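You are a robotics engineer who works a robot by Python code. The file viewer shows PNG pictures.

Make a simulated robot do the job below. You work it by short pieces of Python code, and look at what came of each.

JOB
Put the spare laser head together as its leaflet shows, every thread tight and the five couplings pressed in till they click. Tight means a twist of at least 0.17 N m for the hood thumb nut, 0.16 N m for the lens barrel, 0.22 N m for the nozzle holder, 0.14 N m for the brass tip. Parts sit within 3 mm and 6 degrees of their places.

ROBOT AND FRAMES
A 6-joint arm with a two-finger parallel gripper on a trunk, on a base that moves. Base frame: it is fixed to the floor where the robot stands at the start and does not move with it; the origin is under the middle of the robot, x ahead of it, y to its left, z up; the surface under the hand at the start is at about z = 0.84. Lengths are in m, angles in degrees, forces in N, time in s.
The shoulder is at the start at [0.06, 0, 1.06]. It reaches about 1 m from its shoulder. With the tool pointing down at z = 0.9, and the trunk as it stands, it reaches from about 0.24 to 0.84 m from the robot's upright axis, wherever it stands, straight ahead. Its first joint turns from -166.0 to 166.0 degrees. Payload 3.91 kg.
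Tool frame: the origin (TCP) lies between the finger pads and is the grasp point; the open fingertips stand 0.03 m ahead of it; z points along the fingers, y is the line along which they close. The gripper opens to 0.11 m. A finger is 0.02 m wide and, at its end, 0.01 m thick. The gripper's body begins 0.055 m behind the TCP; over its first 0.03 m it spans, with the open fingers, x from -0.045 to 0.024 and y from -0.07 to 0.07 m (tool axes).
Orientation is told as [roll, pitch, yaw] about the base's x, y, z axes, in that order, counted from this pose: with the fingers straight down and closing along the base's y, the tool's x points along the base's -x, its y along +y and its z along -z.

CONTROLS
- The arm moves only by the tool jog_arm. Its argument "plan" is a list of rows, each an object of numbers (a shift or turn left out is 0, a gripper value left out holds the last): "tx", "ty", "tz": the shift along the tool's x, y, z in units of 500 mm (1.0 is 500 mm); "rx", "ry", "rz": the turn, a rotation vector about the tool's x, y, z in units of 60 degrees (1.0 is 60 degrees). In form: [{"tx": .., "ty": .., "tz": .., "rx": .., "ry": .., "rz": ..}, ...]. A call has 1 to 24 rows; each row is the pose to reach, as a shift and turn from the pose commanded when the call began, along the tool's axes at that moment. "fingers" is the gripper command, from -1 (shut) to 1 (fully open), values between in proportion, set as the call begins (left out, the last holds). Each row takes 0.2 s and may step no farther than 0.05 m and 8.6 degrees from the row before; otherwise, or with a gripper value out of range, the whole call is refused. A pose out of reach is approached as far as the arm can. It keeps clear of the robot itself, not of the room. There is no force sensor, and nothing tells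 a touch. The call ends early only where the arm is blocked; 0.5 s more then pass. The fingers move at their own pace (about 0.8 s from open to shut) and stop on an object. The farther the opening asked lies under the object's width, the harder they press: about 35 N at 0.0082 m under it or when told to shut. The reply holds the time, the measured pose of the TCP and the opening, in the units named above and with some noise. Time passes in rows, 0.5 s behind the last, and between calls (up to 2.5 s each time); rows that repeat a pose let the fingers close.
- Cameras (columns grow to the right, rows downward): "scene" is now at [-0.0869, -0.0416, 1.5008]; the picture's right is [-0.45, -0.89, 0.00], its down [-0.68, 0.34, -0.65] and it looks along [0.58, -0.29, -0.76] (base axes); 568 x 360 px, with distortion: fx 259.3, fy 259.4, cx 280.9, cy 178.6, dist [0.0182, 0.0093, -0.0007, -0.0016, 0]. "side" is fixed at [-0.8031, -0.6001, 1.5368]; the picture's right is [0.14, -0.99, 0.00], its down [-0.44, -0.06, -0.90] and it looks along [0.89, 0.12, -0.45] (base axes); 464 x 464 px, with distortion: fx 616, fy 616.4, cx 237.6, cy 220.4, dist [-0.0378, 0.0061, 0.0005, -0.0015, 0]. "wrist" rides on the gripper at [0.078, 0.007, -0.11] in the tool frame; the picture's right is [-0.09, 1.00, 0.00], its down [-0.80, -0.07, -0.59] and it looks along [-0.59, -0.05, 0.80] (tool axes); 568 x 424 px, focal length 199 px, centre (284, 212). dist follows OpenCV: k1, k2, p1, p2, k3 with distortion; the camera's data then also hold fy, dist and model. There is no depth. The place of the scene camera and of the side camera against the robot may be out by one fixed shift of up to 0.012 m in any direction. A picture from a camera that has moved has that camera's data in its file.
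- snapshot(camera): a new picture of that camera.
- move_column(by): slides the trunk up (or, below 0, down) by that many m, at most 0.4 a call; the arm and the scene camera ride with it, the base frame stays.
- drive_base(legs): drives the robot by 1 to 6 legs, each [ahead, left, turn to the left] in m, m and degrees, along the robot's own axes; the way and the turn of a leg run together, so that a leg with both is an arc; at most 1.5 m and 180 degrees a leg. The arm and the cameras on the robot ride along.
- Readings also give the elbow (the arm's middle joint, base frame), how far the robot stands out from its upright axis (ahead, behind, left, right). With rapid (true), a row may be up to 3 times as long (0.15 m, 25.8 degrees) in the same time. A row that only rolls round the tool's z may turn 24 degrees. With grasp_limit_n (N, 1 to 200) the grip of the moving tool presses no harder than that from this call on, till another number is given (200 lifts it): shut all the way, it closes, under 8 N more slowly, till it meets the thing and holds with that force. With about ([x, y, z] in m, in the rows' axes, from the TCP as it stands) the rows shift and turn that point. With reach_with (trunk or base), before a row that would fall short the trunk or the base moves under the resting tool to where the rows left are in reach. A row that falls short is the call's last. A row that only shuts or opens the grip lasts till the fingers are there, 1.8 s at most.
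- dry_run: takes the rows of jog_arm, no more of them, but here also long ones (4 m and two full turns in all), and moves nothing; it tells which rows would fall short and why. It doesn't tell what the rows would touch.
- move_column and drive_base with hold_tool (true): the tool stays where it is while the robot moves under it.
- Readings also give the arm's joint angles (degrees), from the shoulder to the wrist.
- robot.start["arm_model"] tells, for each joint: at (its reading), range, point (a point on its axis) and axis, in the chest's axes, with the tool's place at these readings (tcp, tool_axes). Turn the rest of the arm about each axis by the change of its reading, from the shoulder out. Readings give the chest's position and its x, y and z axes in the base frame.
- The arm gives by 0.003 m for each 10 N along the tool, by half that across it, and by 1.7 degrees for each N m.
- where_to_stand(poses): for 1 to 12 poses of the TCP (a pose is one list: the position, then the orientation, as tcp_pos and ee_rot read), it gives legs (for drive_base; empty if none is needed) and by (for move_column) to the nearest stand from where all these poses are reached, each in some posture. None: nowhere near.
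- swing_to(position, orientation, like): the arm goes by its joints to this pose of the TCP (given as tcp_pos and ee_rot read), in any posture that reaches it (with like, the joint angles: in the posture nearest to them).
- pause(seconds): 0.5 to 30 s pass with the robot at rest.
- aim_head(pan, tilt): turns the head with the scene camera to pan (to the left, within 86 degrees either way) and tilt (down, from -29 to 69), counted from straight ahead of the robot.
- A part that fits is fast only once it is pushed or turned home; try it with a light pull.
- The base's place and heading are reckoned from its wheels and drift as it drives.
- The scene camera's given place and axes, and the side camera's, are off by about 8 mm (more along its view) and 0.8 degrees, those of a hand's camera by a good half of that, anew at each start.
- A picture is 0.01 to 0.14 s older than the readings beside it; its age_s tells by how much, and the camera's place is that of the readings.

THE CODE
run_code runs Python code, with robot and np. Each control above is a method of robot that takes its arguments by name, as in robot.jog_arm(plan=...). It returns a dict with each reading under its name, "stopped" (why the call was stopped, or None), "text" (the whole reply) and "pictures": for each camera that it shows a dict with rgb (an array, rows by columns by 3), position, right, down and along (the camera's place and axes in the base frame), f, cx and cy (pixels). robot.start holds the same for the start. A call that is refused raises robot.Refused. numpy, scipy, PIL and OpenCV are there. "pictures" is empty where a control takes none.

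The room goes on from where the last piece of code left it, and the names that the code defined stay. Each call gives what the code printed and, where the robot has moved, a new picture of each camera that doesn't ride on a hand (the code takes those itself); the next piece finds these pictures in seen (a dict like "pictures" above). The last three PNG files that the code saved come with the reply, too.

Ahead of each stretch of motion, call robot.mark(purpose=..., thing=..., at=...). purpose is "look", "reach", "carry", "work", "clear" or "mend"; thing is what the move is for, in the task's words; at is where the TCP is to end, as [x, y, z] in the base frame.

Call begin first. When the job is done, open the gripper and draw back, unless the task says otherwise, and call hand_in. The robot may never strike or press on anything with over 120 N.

Request:
begin()

```text
The code runs in /workdir/runs/start0.
clock: 0.0
tcp_pos: [0.4252, -0.1106, 1.1806]
ee_rot: [0.0, 0.0, 0.0]
gripper_width: 0.1102
joint angles: [7.1, 10.2, 0.0, 88.9, 0.0, 80.9, -7.1]
elbow: [0.0878, -0.0013, 1.4918]
trunk travel left (down, up): [-0.475, 0.065]
robot x, y, heading: [-0.0001, 0.0029, -0.1]
stands out: [0.47, 0.28, 0.28, 0.28]
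chest position: [0.0005, 0.0007, 1.0611]
chest axes: [[1.0, 0.0, -0.0004], [0.0, 1.0, 0.0002], [0.0004, -0.0002, 1.0]]
head pan, tilt: [-26.6, 49.4]
at 0 s; pictures: scene, side
```

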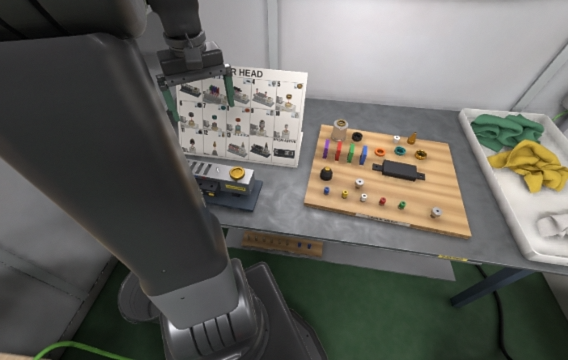

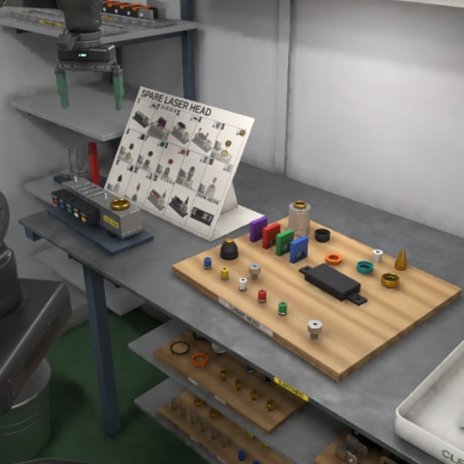

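```python
from PIL import Image
import cv2, json
print(robot.start.keys())
print(robot.start['text'])
print(robot.start['arm_model'])
for k,v in robot.start['pictures'].items():
    print(k,{a:b for a,b in v.items() if a!='rgb'})
def save(p,name,scale=2,crop=None):
    im=p['rgb'] if isinstance(p,dict) else p
    if crop: im=im[crop[1]:crop[3],crop[0]:crop[2]]
    im=cv2.resize(im,None,fx=scale,fy=scale,interpolation=cv2.INTER_CUBIC)
    Image.fromarray(im).save(name)
r=robot.snapshot(camera='wrist')
print(r.keys()); print(r['text'])
w=r['pictures']['wrist']
print({a:b for a,b in w.items() if a!='rgb'})
save(w,'w.png',2)
save(robot.start['pictures']['side'],'s.png',6,(90,75,270,250))
save(robot.start['pictures']['scene'],'c.png',6,(150,55,330,215))
```

```text
dict_keys(['stopped', 'text', 'clock', 'tcp_pos', 'ee_rot', 'gripper_width', 'joint angles', 'elbow', 'trunk travel left (down, up)', 'robot x, y, heading', 'stands out', 'chest position', 'chest axes', 'head pan, tilt', 'pictures', 'arm_model'])
clock: 0.0
tcp_pos: [0.4252, -0.1106, 1.1806]
ee_rot: [0.0, 0.0, 0.0]
gripper_width: 0.1102
joint angles: [7.1, 10.2, 0.0, 88.9, 0.0, 80.9, -7.1]
elbow: [0.0878, -0.0013, 1.4918]
trunk travel left (down, up): [-0.475, 0.065]
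robot x, y, heading: [-0.0001, 0.0029, -0.1]
stands out: [0.47, 0.28, 0.28, 0.28]
chest position: [0.0005, 0.0007, 1.0611]
chest axes: [[1.0, 0.0, -0.0004], [0.0, 1.0, 0.0002], [0.0004, -0.0002, 1.0]]
head pan, tilt: [-26.6, 49.4]
{'at': [7.05, 10.18, 0.0, 88.87, 0.0, 80.94, -7.05], 'range': [[-164.0, 164.0], [-84.0, 118.0], [0.0, 0.0], [2.0, 152.0], [-164.0, 164.0], [-115.0, 115.0], [-172.0, 172.0]], 'point': [[0.0596, 0.0002, -0.1799], [0.0596, 0.0002, 0.0001], [0.0822, -0.0025, 0.1271], [0.086, -0.003, 0.4322], [0.1911, -0.016, 0.3648], [0.4231, -0.1103, 0.3263], [0.4231, -0.1103, 0.2563]], 'axis': [[0.0004, -0.0002, -1.0], [0.1228, 0.9924, -0.0002], [0.0, 0.0, 0.0], [0.1228, 0.9924, -0.0002], [0.9801, -0.1213, -0.157], [0.1228, 0.9924, -0.0002], [0.0005, -0.0002, -1.0]], 'slides': [False, False, False, False, False, False, False], 'tcp': [0.4232, -0.1103, 0.1213], 'tool_axes': [[-1.0, 0.0, -0.0005], [0.0, 1.0, -0.0002], [0.0005, -0.0002, -1.0]]}
scene {'position': array([-0.0869, -0.0416,  1.5008]), 'right': array([-0.4478, -0.8942,  0.    ]), 'down': array([-0.6789,  0.34  , -0.6508]), 'along': array([ 0.5819, -0.2914, -0.7592]), 'f': 259.3, 'cx': 280.9, 'cy': 178.6, 'fy': 259.4, 'dist': array([ 0.0182,  0.0093, -0.0007, -0.0016,  0.    ]), 'model': 'radial', 'age_s': 0.034}
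wrist {'position': array([ 0.3464, -0.1032,  1.2908]), 'right': array([8.990e-02, 9.959e-01, 4.000e-04]), 'down': array([ 0.8009, -0.0725,  0.5944]), 'along': array([ 0.592 , -0.0531, -0.8042]), 'f': 199.1, 'cx': 284.0, 'cy': 212.0, 'age_s': 0.028}
side {'position': array([-0.8031, -0.6001,  1.5368]), 'right': array([ 0.1389, -0.9903,  0.    ]), 'down': array([-0.4414, -0.0619, -0.8952]), 'along': array([ 0.8865,  0.1243, -0.4457]), 'f': 616.0, 'cx': 237.6, 'cy': 220.4, 'fy': 616.4, 'dist': array([-0.0378,  0.0061,  0.0005, -0.0015,  0.    ]), 'model': 'radial', 'age_s': 0.051}
dict_keys(['stopped', 'text', 'taken', 'pictures'])
taken
{'position': array([ 0.3464, -0.1032,  1.2908]), 'right': array([8.990e-02, 9.959e-01, 4.000e-04]), 'down': array([ 0.8009, -0.0725,  0.5944]), 'along': array([ 0.592 , -0.0531, -0.8042]), 'f': 199.1, 'cx': 284.0, 'cy': 212.0, 'age_s': 0.028}
at 0 s; pictures: w.png, s.png, c.png
```

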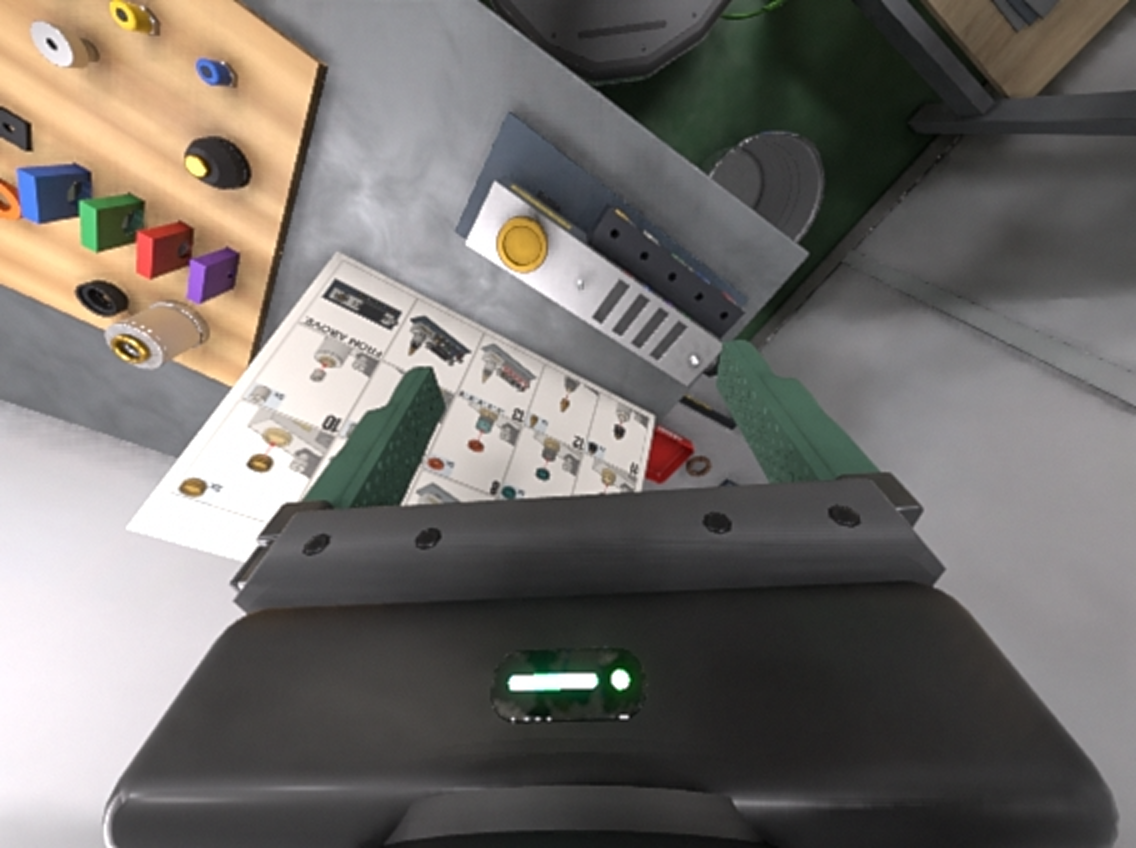

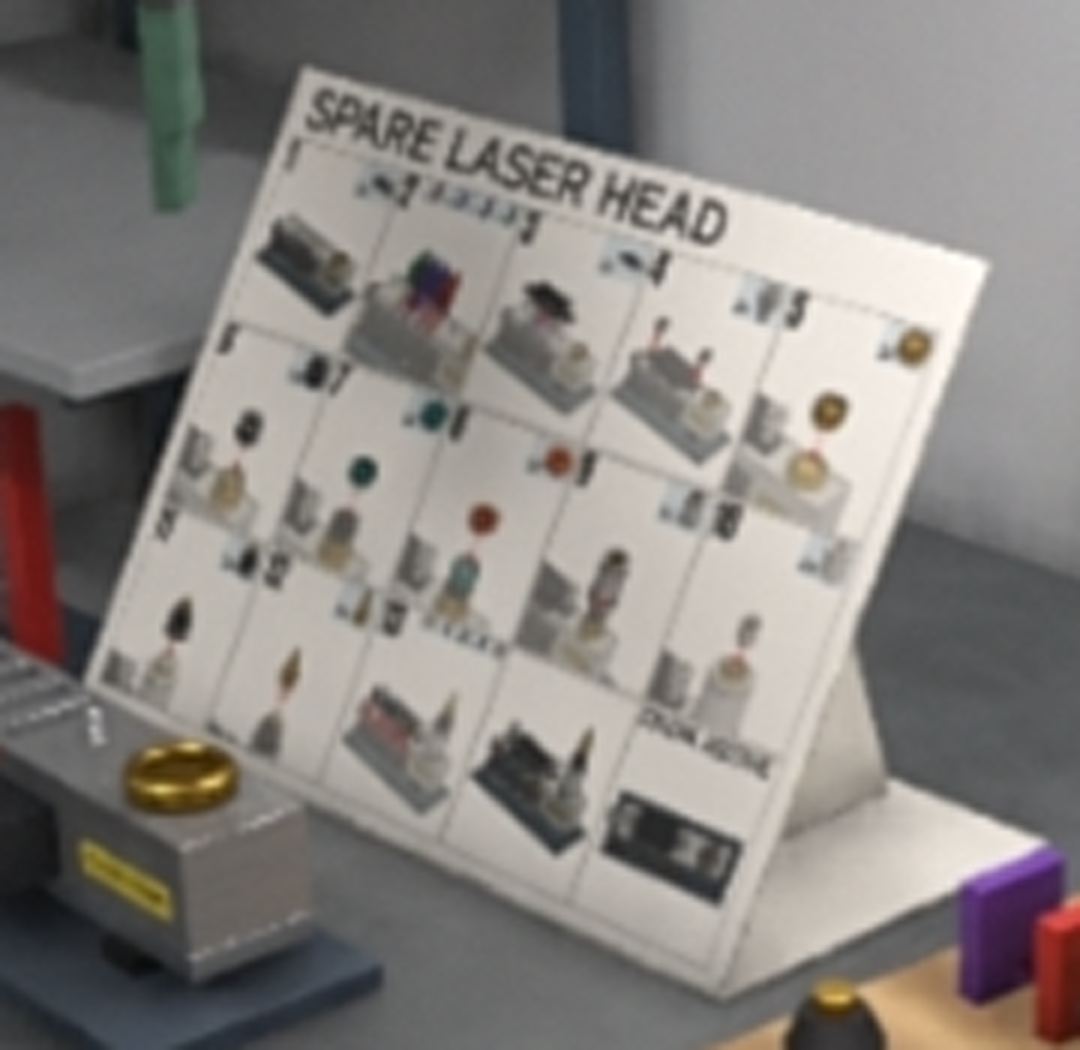

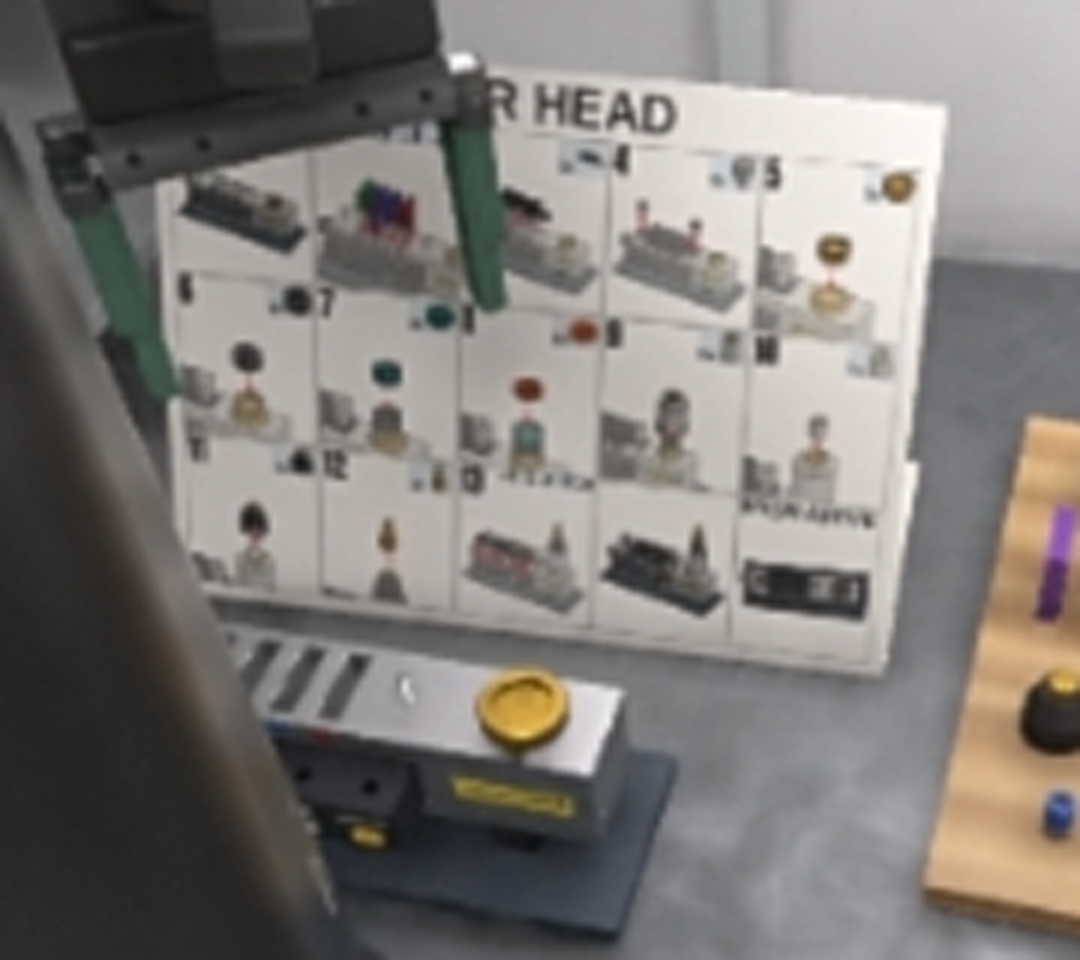

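```python
def avg(cam,n=8):
    ims=[]
    for i in range(n):
        p=robot.snapshot(camera=cam)['pictures'][cam]
        ims.append(p['rgb'].astype(np.float32))
    p=dict(p); p['rgb']=np.clip(np.mean(ims,0)+0.5,0,255).astype(np.uint8); p['f32']=np.mean(ims,0)
    return p
import time
t=time.time()
S0=avg('side');C0=avg('scene');W0=avg('wrist')
print(time.time()-t)
def save(p,name,scale=2,crop=None,sharp=0,rot=0):
    im=p['rgb'] if isinstance(p,dict) else p
    if crop: im=im[max(crop[1],0):crop[3],max(crop[0],0):crop[2]]
    im=cv2.resize(im,None,fx=scale,fy=scale,interpolation=cv2.INTER_LANCZOS4)
    if sharp:
        b=cv2.GaussianBlur(im.astype(np.float32),(0,0),scale*0.9)
        im=np.clip(im*(1+sharp)-b*sharp,0,255).astype(np.uint8)
    if rot: im=np.rot90(im,rot)
    Image.fromarray(np.ascontiguousarray(im)).save(name)
save(S0,'s.png',5,(165,190,464,390),0.8)
save(C0,'c.png',7,(295,110,480,245),0.8)
save(S0,'s2.png',8,(20,150,170,270),0.8)
print(robot.snapshot(camera='side')['text'])
```

```text
10.39823055267334
taken
at 0 s; pictures: s.png, c.png, s2.png
```

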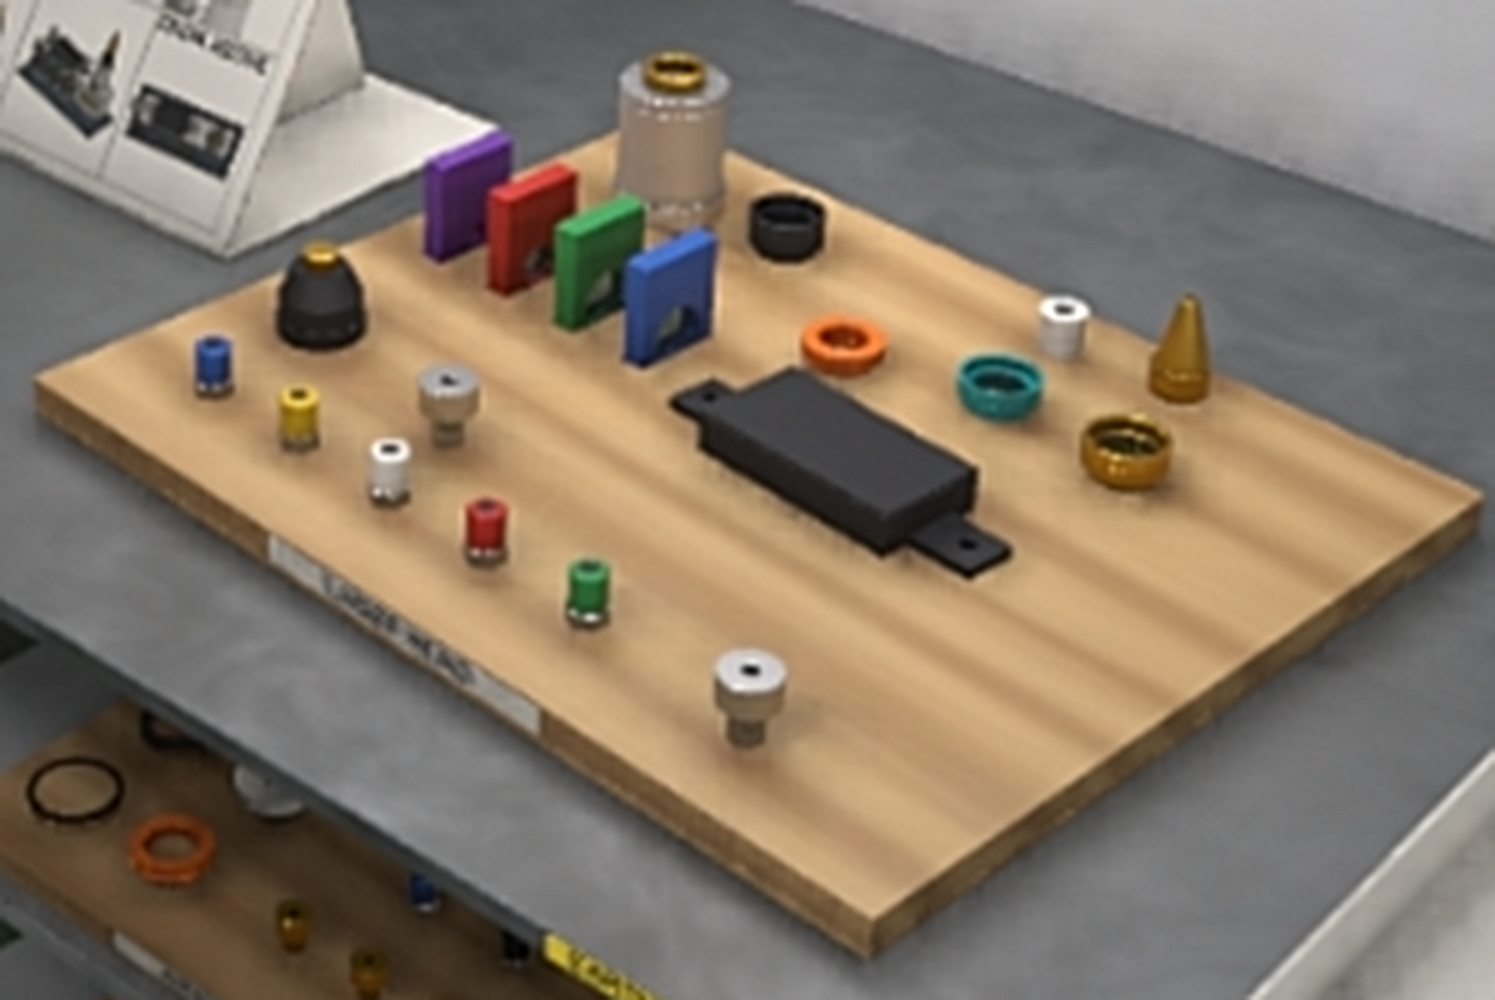

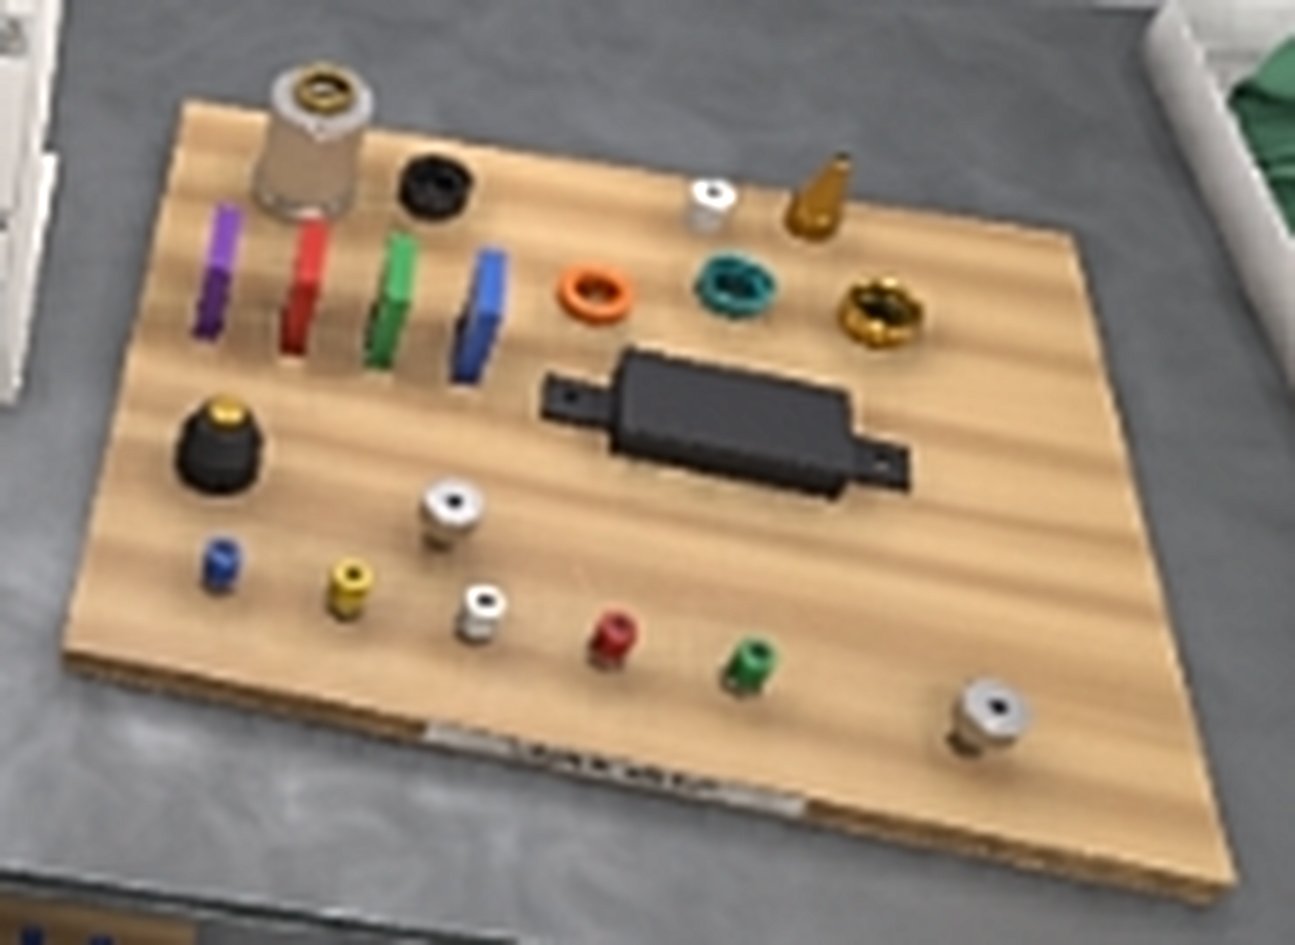

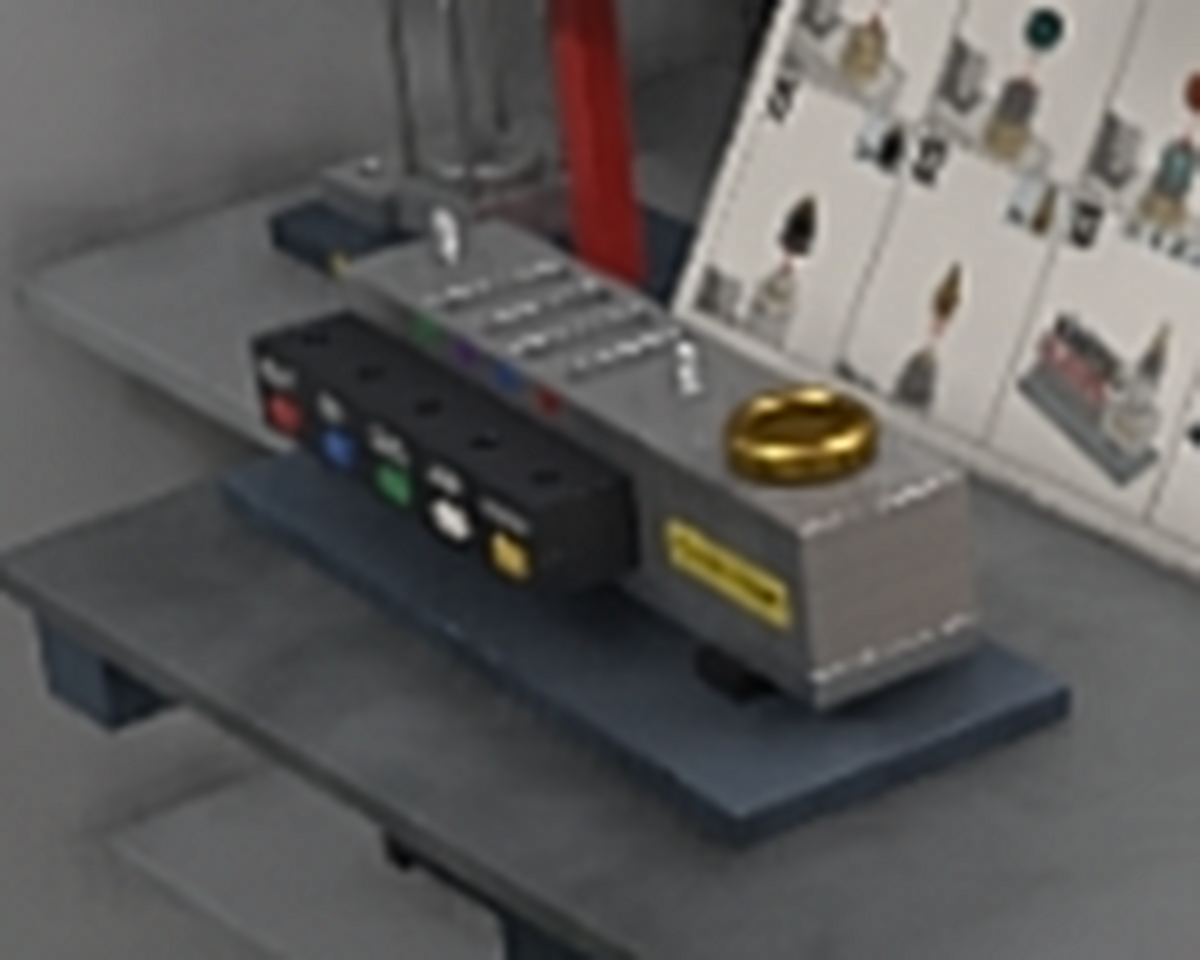

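```python
from scipy.spatial.transform import Rotation as Rot
from scipy.optimize import least_squares
np.set_printoptions(precision=4,suppress=True,linewidth=160)
def Kof(p): return np.array([[p['f'],0,p['cx']],[0,p.get('fy',p['f']),p['cy']],[0,0,1.]])
def Dof(p): return np.array(p.get('dist',np.zeros(5)),float)
def Rc(p):
    M=np.array([p['right'],p['down'],p['along']],float).T
    U,_,Vt=np.linalg.svd(M); return U@Vt
def ray(p,uv):
    x=cv2.undistortPoints(np.array(uv,float).reshape(1,1,2),Kof(p),Dof(p)).ravel()
    d=Rc(p)@np.array([x[0],x[1],1]); return d/np.linalg.norm(d)
def proj(p,X):
    X=np.atleast_2d(np.array(X,float)); Y=(X-p['position'])@Rc(p)
    x=Y[:,0]/Y[:,2]; y=Y[:,1]/Y[:,2]; k1,k2,p1,p2,k3=Dof(p); r2=x*x+y*y
    f=1+k1*r2+k2*r2**2+k3*r2**3
    xd=x*f+2*p1*x*y+p2*(r2+2*x*x); yd=y*f+p1*(r2+2*y*y)+2*p2*x*y
    return np.stack([p['f']*xd+p['cx'],p.get('fy',p['f'])*yd+p['cy']],1)
def onz(p,uv,z):
    d=ray(p,uv); return p['position']+d*(z-p['position'][2])/d[2]
def tri(obs):
    A=np.zeros((3,3));b=np.zeros(3)
    for p,uv in obs:
        d=ray(p,uv);M=np.eye(3)-np.outer(d,d);A+=M;b+=M@p['position']
    X=np.linalg.solve(A,b)
    return X,[np.round(proj(p,X)[0]-uv,1) for p,uv in obs]
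def px(x,y,scale,crop): return ((x+0.5)/scale-0.5+crop[0],(y+0.5)/scale-0.5+crop[1])
s=lambda x,y:px(x,y,5,(165,190)); c=lambda x,y:px(x,y,7,(295,110)); w_=lambda x,y:px(x,y,2,(0,0))
pts={'boardFL':[(S0,s(35,378)),(C0,c(63,650)),(W0,w_(321,64))],
'boardFR':[(S0,s(872,918)),(C0,c(1237,882))],
'boardBR':[(S0,s(1483,494)),(C0,c(1073,236))],
'cblue':[(S0,s(213,343)),(C0,c(224,550)),(W0,w_(207,71))],
'cyel':[(S0,s(299,395)),(C0,c(353,573)),(W0,w_(123,15))],
'cwhite':[(S0,s(390,448)),(C0,c(486,600))],
'cred':[(S0,s(486,506)),(C0,c(619,624))],
'cgreen':[(S0,s(589,567)),(C0,c(757,651))],
'nutA':[(S0,s(449,380)),(C0,c(454,501)),(W0,w_(51,43))],
'nutB':[(S0,s(750,670)),(C0,c(998,707))],
'holder':[(S0,s(320,251)),(C0,c(228,407)),(W0,w_(195,166))],
'barrel':[(S0,s(675,66)),(C0,c(324,87)),(W0,w_(128,349))],
'black':[(S0,s(787,209)),(C0,c(436,179)),(W0,w_(99,299))],
'orange':[(S0,s(844,335)),(C0,c(597,288))],
'teal':[(S0,s(1000,373)),(C0,c(737,278))],
'gold':[(S0,s(1127,437)),(C0,c(883,303))],
'ceramic':[(S0,s(1064,309)),(C0,c(714,192))],
'tip':[(S0,s(1189,296)),(C0,c(845,156))],
'hoodL':[(S0,s(710,397)),(C0,c(571,397)),(W0,w_(8,127))],
'hoodR':[(S0,s(968,544)),(C0,c(882,463))],
'purple':[(S0,s(469,148)),(C0,c(226,236))],
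'red':[(S0,s(533,180)),(C0,c(311,251))],
'green':[(S0,s(600,212)),(C0,c(399,266))],
'blue':[(S0,s(671,246)),(C0,c(490,281))],
'seat':[(S0,px(802,421,8,(20,150))),(C0,px(524,703,6,(150,55))),(W0,w_(521,245))],
'studR':[(S0,px(686,345,8,(20,150))),(C0,px(405,680,6,(150,55))),(W0,w_(580,285))],
'studL':[(S0,px(444,212,8,(20,150))),(W0,w_(695,361))],
'leafTR':[(S0,px(990,262,6,(90,75))),(C0,px(947,106,6,(150,55))),(W0,w_(127,528))],
'leafBR':[(S0,px(722,995,6,(90,75))),(C0,px(882,672,6,(150,55))),(W0,w_(337,253))],
'leafBL':[(S0,px(672,318,8,(20,150))),(W0,w_(655,415))],
}
P0={}
for k,o in pts.items():
    X,e=tri(o);P0[k]=X;print(k,X,e)
save(W0,'w.png',6,(215,45,410,215),0.8,rot=2)
```

```text
boardFL [ 0.2872 -0.3015  0.8681] [array([-2.3,  2. ]), array([-0.9, -0.6]), array([-4.4,  0.8])]
boardFR [-0.0092 -0.6528  0.87  ] [array([-1.2,  1.5]), array([ 0.4, -1.1])]
boardBR [ 0.2775 -0.8969  0.8715] [array([-0.5,  0.9]), array([ 0.2, -0.6])]
cblue [ 0.2868 -0.3792  0.8914] [array([-2. ,  2.1]), array([-0.9, -0.2]), array([-5. ,  1.2])]
cyel [ 0.2524 -0.4214  0.8902] [array([-1.8,  2.2]), array([-1.1, -0.1]), array([-5.9,  0.8])]
cwhite [ 0.2142 -0.4653  0.8949] [array([-1. ,  1.2]), array([ 0.3, -1. ])]
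cred [ 0.18   -0.5069  0.8939] [array([-0.9,  1.1]), array([ 0.3, -0.9])]
cgreen [ 0.1447 -0.5486  0.8934] [array([-1.1,  1.3]), array([ 0.4, -1. ])]
nutA [ 0.2624 -0.4811  0.8954] [array([-1.9,  2.6]), array([-1. , -0.1]), array([-6.4,  1. ])]
nutB [ 0.0803 -0.609   0.8992] [array([-1.2,  1.5]), array([ 0.4, -1.2])]
holder [ 0.344  -0.4159  0.9071] [array([-1.8,  2.1]), array([-0.9,  0.2]), array([-5. ,  1.7])]
barrel [ 0.4835 -0.5596  0.937 ] [array([-1.7,  3. ]), array([-0.8,  0.6]), array([-5.6,  3.3])]
black [ 0.4466 -0.6139  0.8851] [array([-1.9,  3.4]), array([-1. ,  0.5]), array([-6.4,  3. ])]
orange [ 0.3485 -0.6428  0.8839] [array([-0.6,  1. ]), array([ 0.2, -0.7])]
teal [ 0.3216 -0.707   0.886 ] [array([-0.6,  1. ]), array([ 0.2, -0.7])]
gold [ 0.2752 -0.7551  0.8876] [array([-0.6,  1. ]), array([ 0.2, -0.6])]
ceramic [ 0.3719 -0.736   0.8911] [array([-0.5,  0.8]), array([ 0.2, -0.5])]
tip [ 0.3436 -0.783   0.9171] [array([-0.4,  0.6]), array([ 0.2, -0.4])]
hoodL [ 0.3024 -0.5864  0.8717] [array([-1.6,  2.7]), array([-1.2,  0.2]), array([-6.8,  1.3])]
hoodR [ 0.2058 -0.6902  0.8756] [array([-1. ,  1.5]), array([ 0.4, -1. ])]
purple [ 0.43   -0.473   0.9209] [array([-0.6,  0.9]), array([ 0.2, -0.7])]
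red [ 0.4041 -0.5042  0.9198] [array([-0.6,  0.9]), array([ 0.2, -0.7])]
green [ 0.3772 -0.5355  0.9198] [array([-0.7,  1.1]), array([ 0.3, -0.8])]
blue [ 0.3499 -0.5674  0.9198] [array([-0.8,  1.2]), array([ 0.3, -0.9])]
seat [ 0.4188 -0.1527  0.9471] [array([-2.3,  1. ]), array([-0.2, -0.4]), array([-2.8,  1.5])]
studR [ 0.4531 -0.1069  0.9531] [array([-2.4,  0.9]), array([ 0.2, -0.5]), array([-2.3,  1.4])]
studL [ 0.5287 -0.0059  0.9607] [array([-1.6,  0. ]), array([-2.1,  0.8])]
leafTR [ 0.5513 -0.4479  1.1116] [array([-0.7,  3.2]), array([-0.9,  0.9]), array([-7.3,  6.2])]
leafBR [ 0.4296 -0.3579  0.8568] [array([-2. ,  1.4]), array([-0.5,  0.5]), array([-3.4,  2.2])]
leafBL [ 0.6535 -0.0243  0.8709] [array([-2.4,  0.5]), array([-2.3,  1.2])]
at 0 s; pictures: w.png
```

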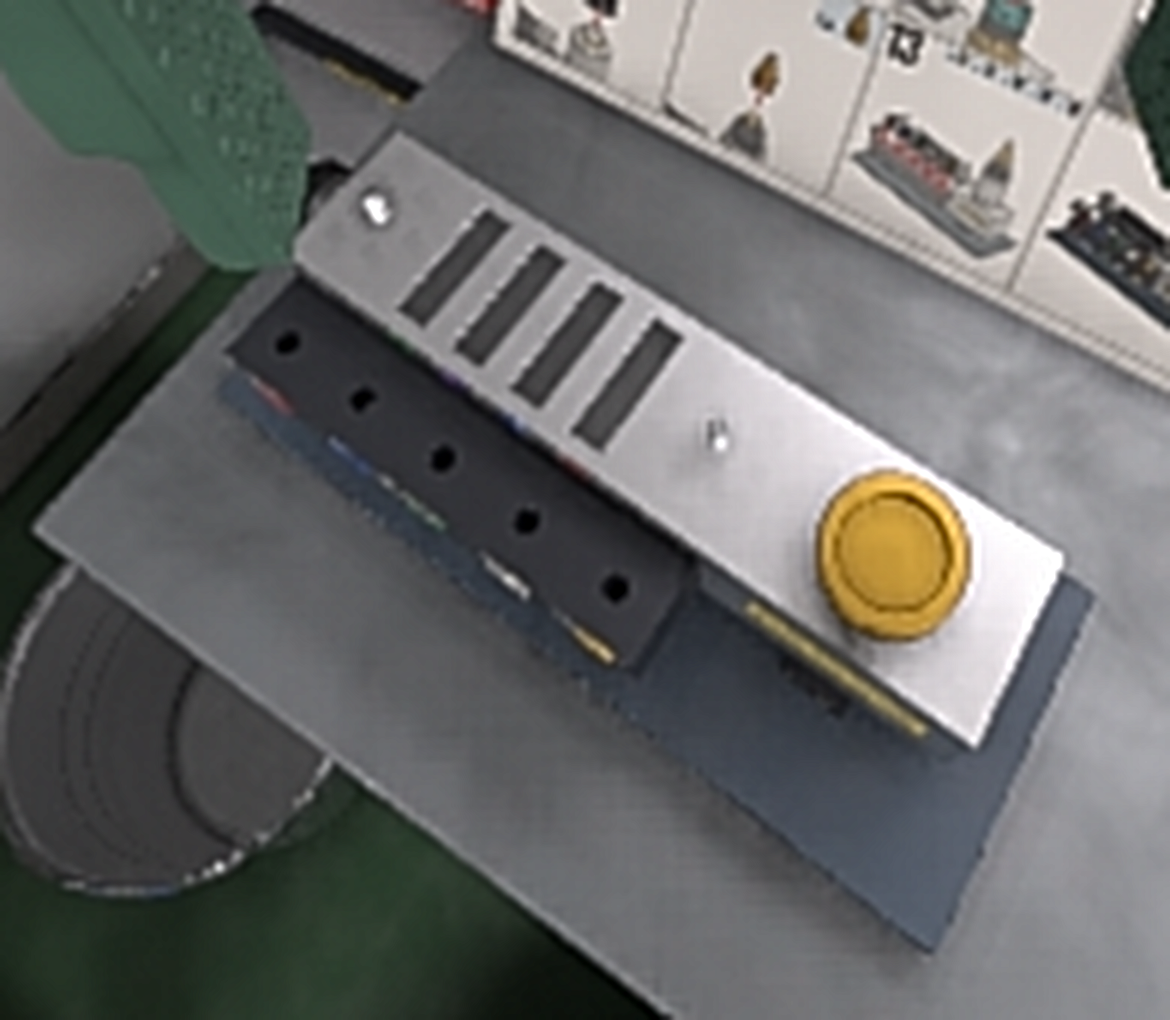

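```python
for z in (0.84,0.85):
    print('edge scene',[onz(C0,uv,z) for uv in [(240,224),(330,240),(450,257),(560,272)]])
    print('edge wrist',[onz(W0,uv,z) for uv in [w_(806,256),w_(600,93),w_(482,0)]])
print(tri([(S0,(110,265.5)),(C0,(240,224))]))
poses=[[0.344,-0.783,0.89,0,0,-40],[0.275,-0.755,0.89,0,0,-40],[0.372,-0.736,0.89,0,0,-40],[0.48,-0.56,0.92,0,0,-40],[0.53,-0.0,0.97,0,0,-40],[0.42,-0.15,1.1,0,0,-40],[0.08,-0.61,0.89,0,0,-40],[0.344,-0.783,1.0,0,0,-40]]
r=robot.where_to_stand(poses=poses);print(r['text'])
# rectify the leaflet
def rect(p,quad,size=(1400,1000)):
    H=cv2.getPerspectiveTransform(np.float32(quad),np.float32([[0,0],[size[0],0],[size[0],size[1]],[0,size[1]]]))
    return cv2.warpPerspective(p['rgb'],H,size,flags=cv2.INTER_LANCZOS4)
q=[px(305,68,6,(90,75)),px(990,262,6,(90,75)),px(722,995,6,(90,75)),px(672,318,8,(20,150))]
im=rect(S0,q); b=cv2.GaussianBlur(im.astype(np.float32),(0,0),8); Image.fromarray(np.clip(im*2.0-b,0,255).astype(np.uint8)).save('l.png')
save(S0,'s.png',2); save(C0,'c.png',2)
```

```text
edge scene [array([ 0.3171, -0.1106,  0.84  ]), array([ 0.1566, -0.3168,  0.84  ]), array([-0.0255, -0.5733,  0.84  ]), array([-0.1695, -0.7827,  0.84  ])]
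edge wrist [array([0.4774, 0.1409, 0.84  ]), array([ 0.3229, -0.0733,  0.84  ]), array([ 0.2582, -0.1634,  0.84  ])]
edge scene [array([ 0.311 , -0.1096,  0.85  ]), array([ 0.1529, -0.3126,  0.85  ]), array([-0.0265, -0.5653,  0.85  ]), array([-0.1683, -0.7715,  0.85  ])]
edge wrist [array([0.4745, 0.1355, 0.85  ]), array([ 0.3234, -0.074 ,  0.85  ]), array([ 0.2602, -0.1621,  0.85  ])]
(array([ 0.351 , -0.1282,  0.8083]), [array([-6.8,  4.6]), array([ 2.7, -5.5])])
legs: [[0.075, -0.225, 0.0]]
by: -0.1
at 0 s; pictures: scene, side, l.png, s.png, c.png
```

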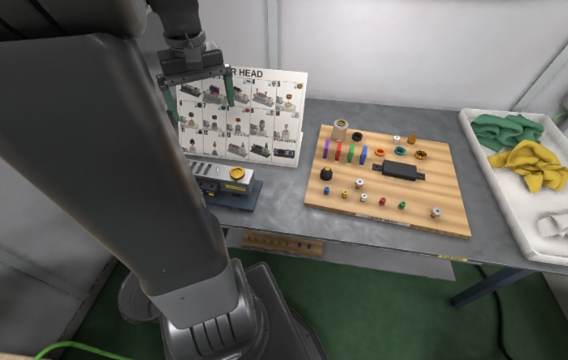

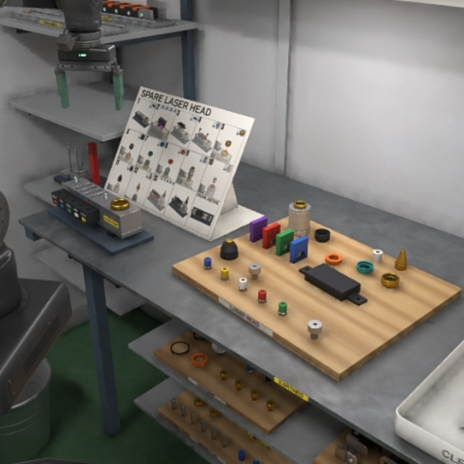

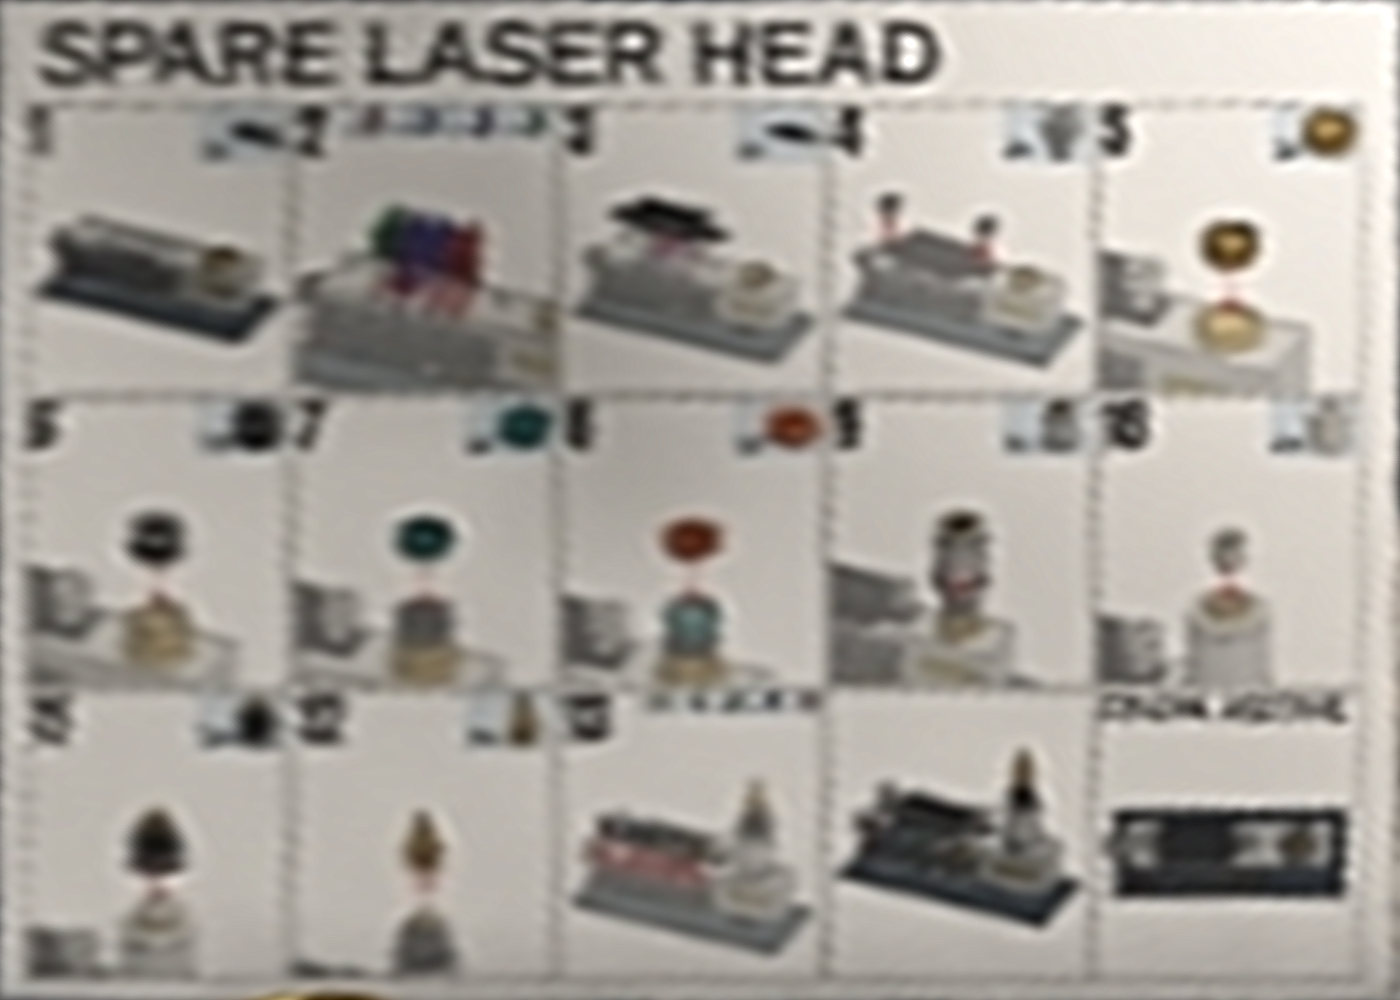

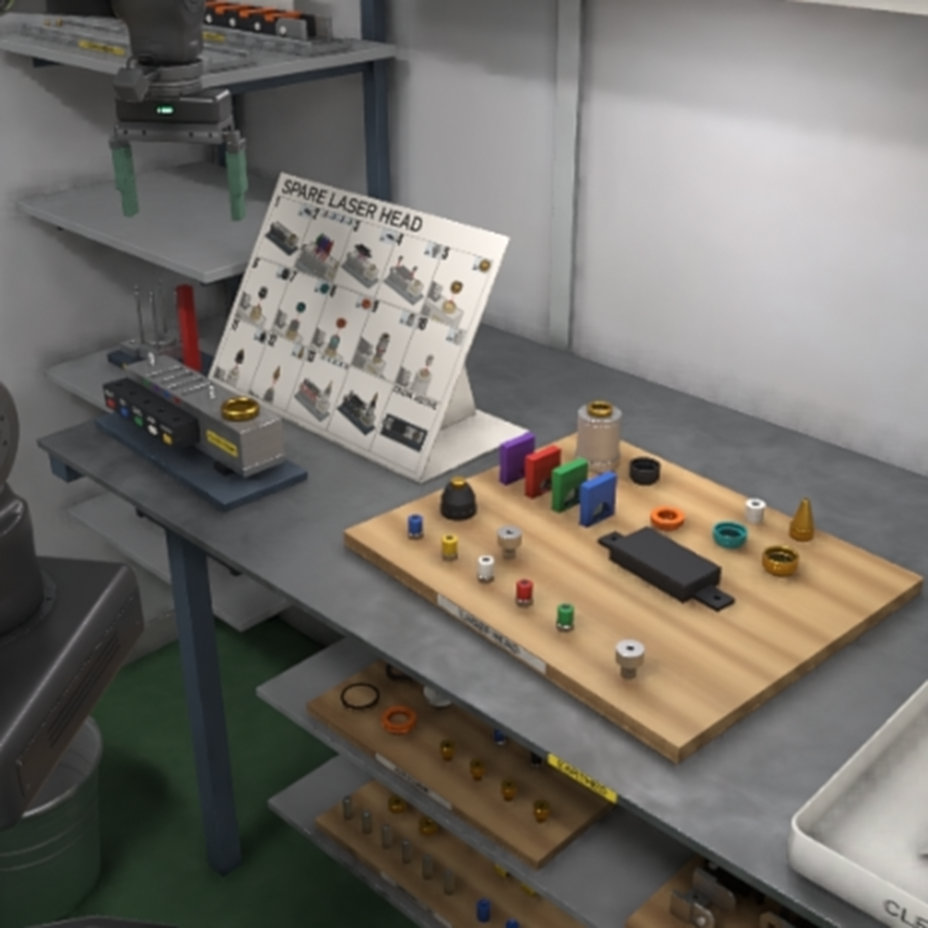

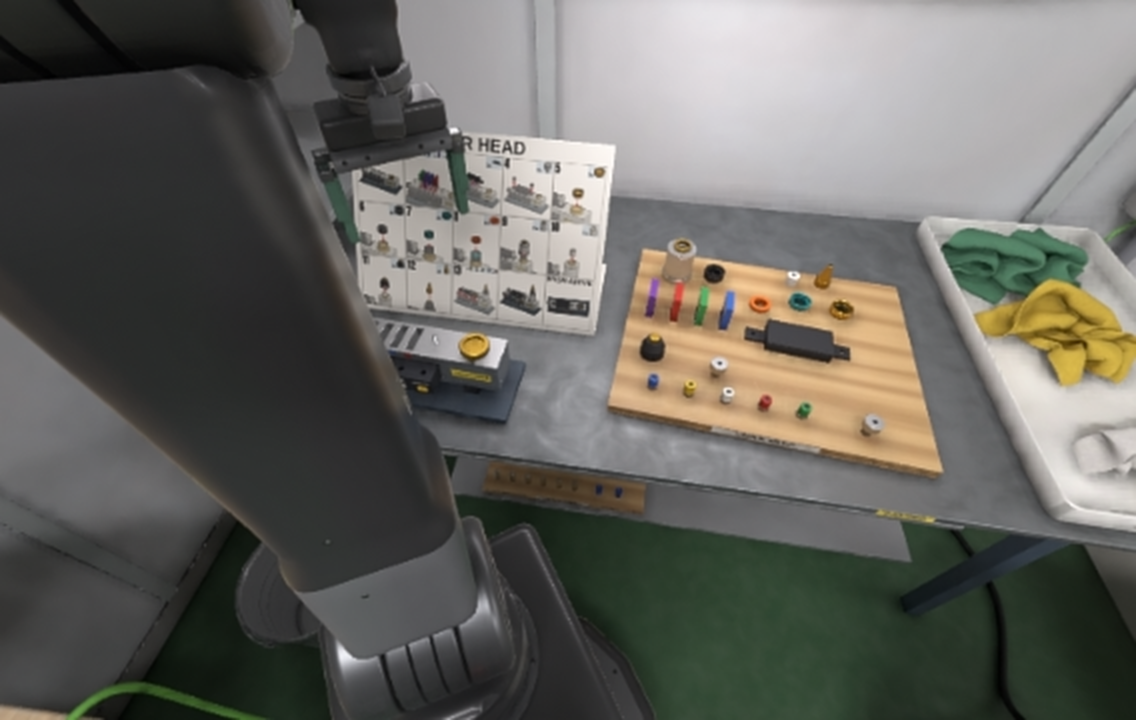

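```python
robot.mark(purpose='look',thing='floor beside the bench',at=[0.425,-0.111,1.181])
r=robot.aim_head(pan=-86,tilt=69)
print(r['text']); print(r['pictures'].keys())
p=robot.snapshot(camera='scene')['pictures']['scene']
im=p['rgb'].copy()
for cx,cy,col in ((0,0,(255,255,0)),(-0.117,-0.162,(255,0,0))):
    for a in np.arange(0,360,4):
        u=proj(p,[cx+0.28*np.cos(np.radians(a)),cy+0.28*np.sin(np.radians(a)),0.0])[0]
        cv2.circle(im,(int(u[0]),int(u[1])),1,col,-1)
save(im,'c.png',2)
```

```text
clock: 1.7
tcp_pos: [0.4252, -0.1107, 1.1806]
ee_rot: [0.0, 0.0, 0.0]
gripper_width: 0.1102
joint angles: [7.1, 10.2, 0.0, 88.9, 0.0, 80.9, -7.0]
elbow: [0.0878, -0.0013, 1.4918]
trunk travel left (down, up): [-0.475, 0.065]
robot x, y, heading: [-0.0001, 0.0029, -0.1]
stands out: [0.47, 0.28, 0.28, 0.28]
chest position: [0.0005, 0.0007, 1.0611]
chest axes: [[1.0, 0.0, -0.0004], [0.0, 1.0, 0.0002], [0.0004, -0.0002, 1.0]]
head pan, tilt: [-85.8, 68.8]
dict_keys([])
at 2 s; pictures: scene, side, c.png
```

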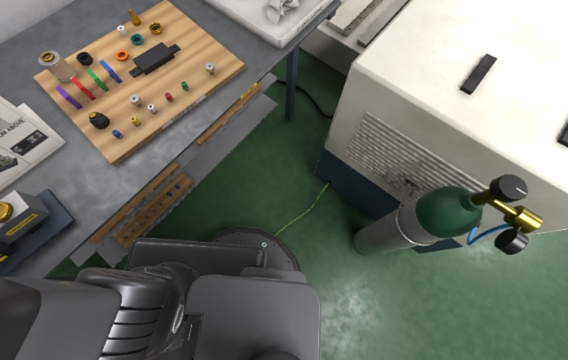

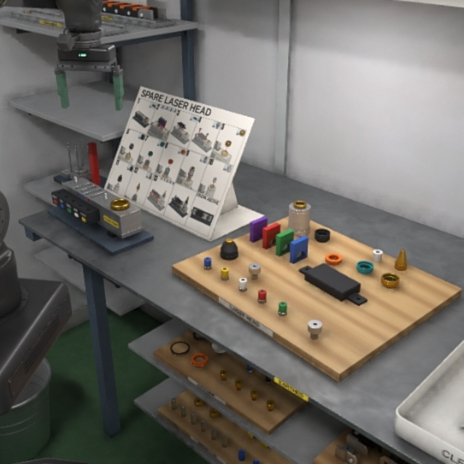

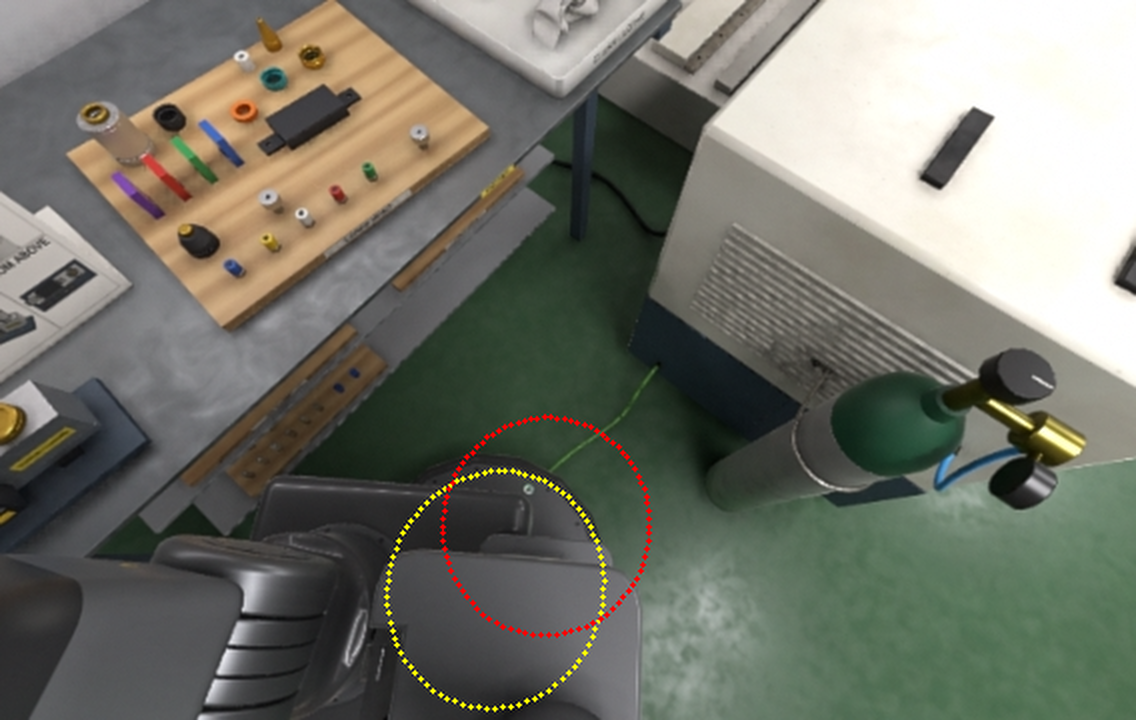

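```python
C1=avg('scene',4)
robot.mark(purpose='reach',thing='stand from which all parts of the laser head are in reach',at=[0.425,-0.111,1.181])
r=robot.drive_base(legs=[[-0.113,-0.157,0]],hold_tool=True)
print(r['text'])
r=robot.aim_head(pan=-24,tilt=48)
print(r['text'])
W1=avg('wrist',4);print({a:b for a,b in W1.items() if a not in('rgb','f32')})
save(W1,'w.png',2)
```

```text
clock: 6.1
tcp_pos: [0.425, -0.1076, 1.1791]
ee_rot: [0.0, 0.1, 0.0]
gripper_width: 0.1102
joint angles: [-13.4, 23.1, 0.0, 73.3, 0.0, 83.7, 13.4]
elbow: [0.067, -0.1276, 1.4745]
trunk travel left (down, up): [-0.475, 0.065]
robot x, y, heading: [-0.1177, -0.1547, -0.2]
stands out: [0.583, 0.28, 0.28, 0.28]
chest position: [-0.1129, -0.1537, 1.0602]
chest axes: [[1.0, 0.0001, -0.0009], [-0.0001, 1.0, -0.0003], [0.0009, 0.0003, 1.0]]
head pan, tilt: [-85.8, 68.8]
clock: 7.8
tcp_pos: [0.425, -0.1077, 1.1792]
ee_rot: [0.0, 0.1, 0.0]
gripper_width: 0.1102
joint angles: [-13.4, 23.1, 0.0, 73.3, 0.0, 83.7, 13.4]
elbow: [0.067, -0.1276, 1.4745]
trunk travel left (down, up): [-0.475, 0.065]
robot x, y, heading: [-0.1176, -0.1546, -0.2]
stands out: [0.583, 0.28, 0.28, 0.28]
chest position: [-0.1129, -0.1537, 1.0602]
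chest axes: [[1.0, 0.0002, -0.0009], [-0.0002, 1.0, -0.0002], [0.0009, 0.0002, 1.0]]
head pan, tilt: [-24.1, 48.0]
{'position': array([ 0.347 , -0.0993,  1.2907]), 'right': array([ 0.0876,  0.9961, -0.0006]), 'down': array([ 0.8012, -0.0701,  0.5943]), 'along': array([ 0.592 , -0.0525, -0.8042]), 'f': 199.1, 'cx': 284.0, 'cy': 212.0, 'age_s': 0.043}
at 8 s; pictures: scene, side, w.png
```

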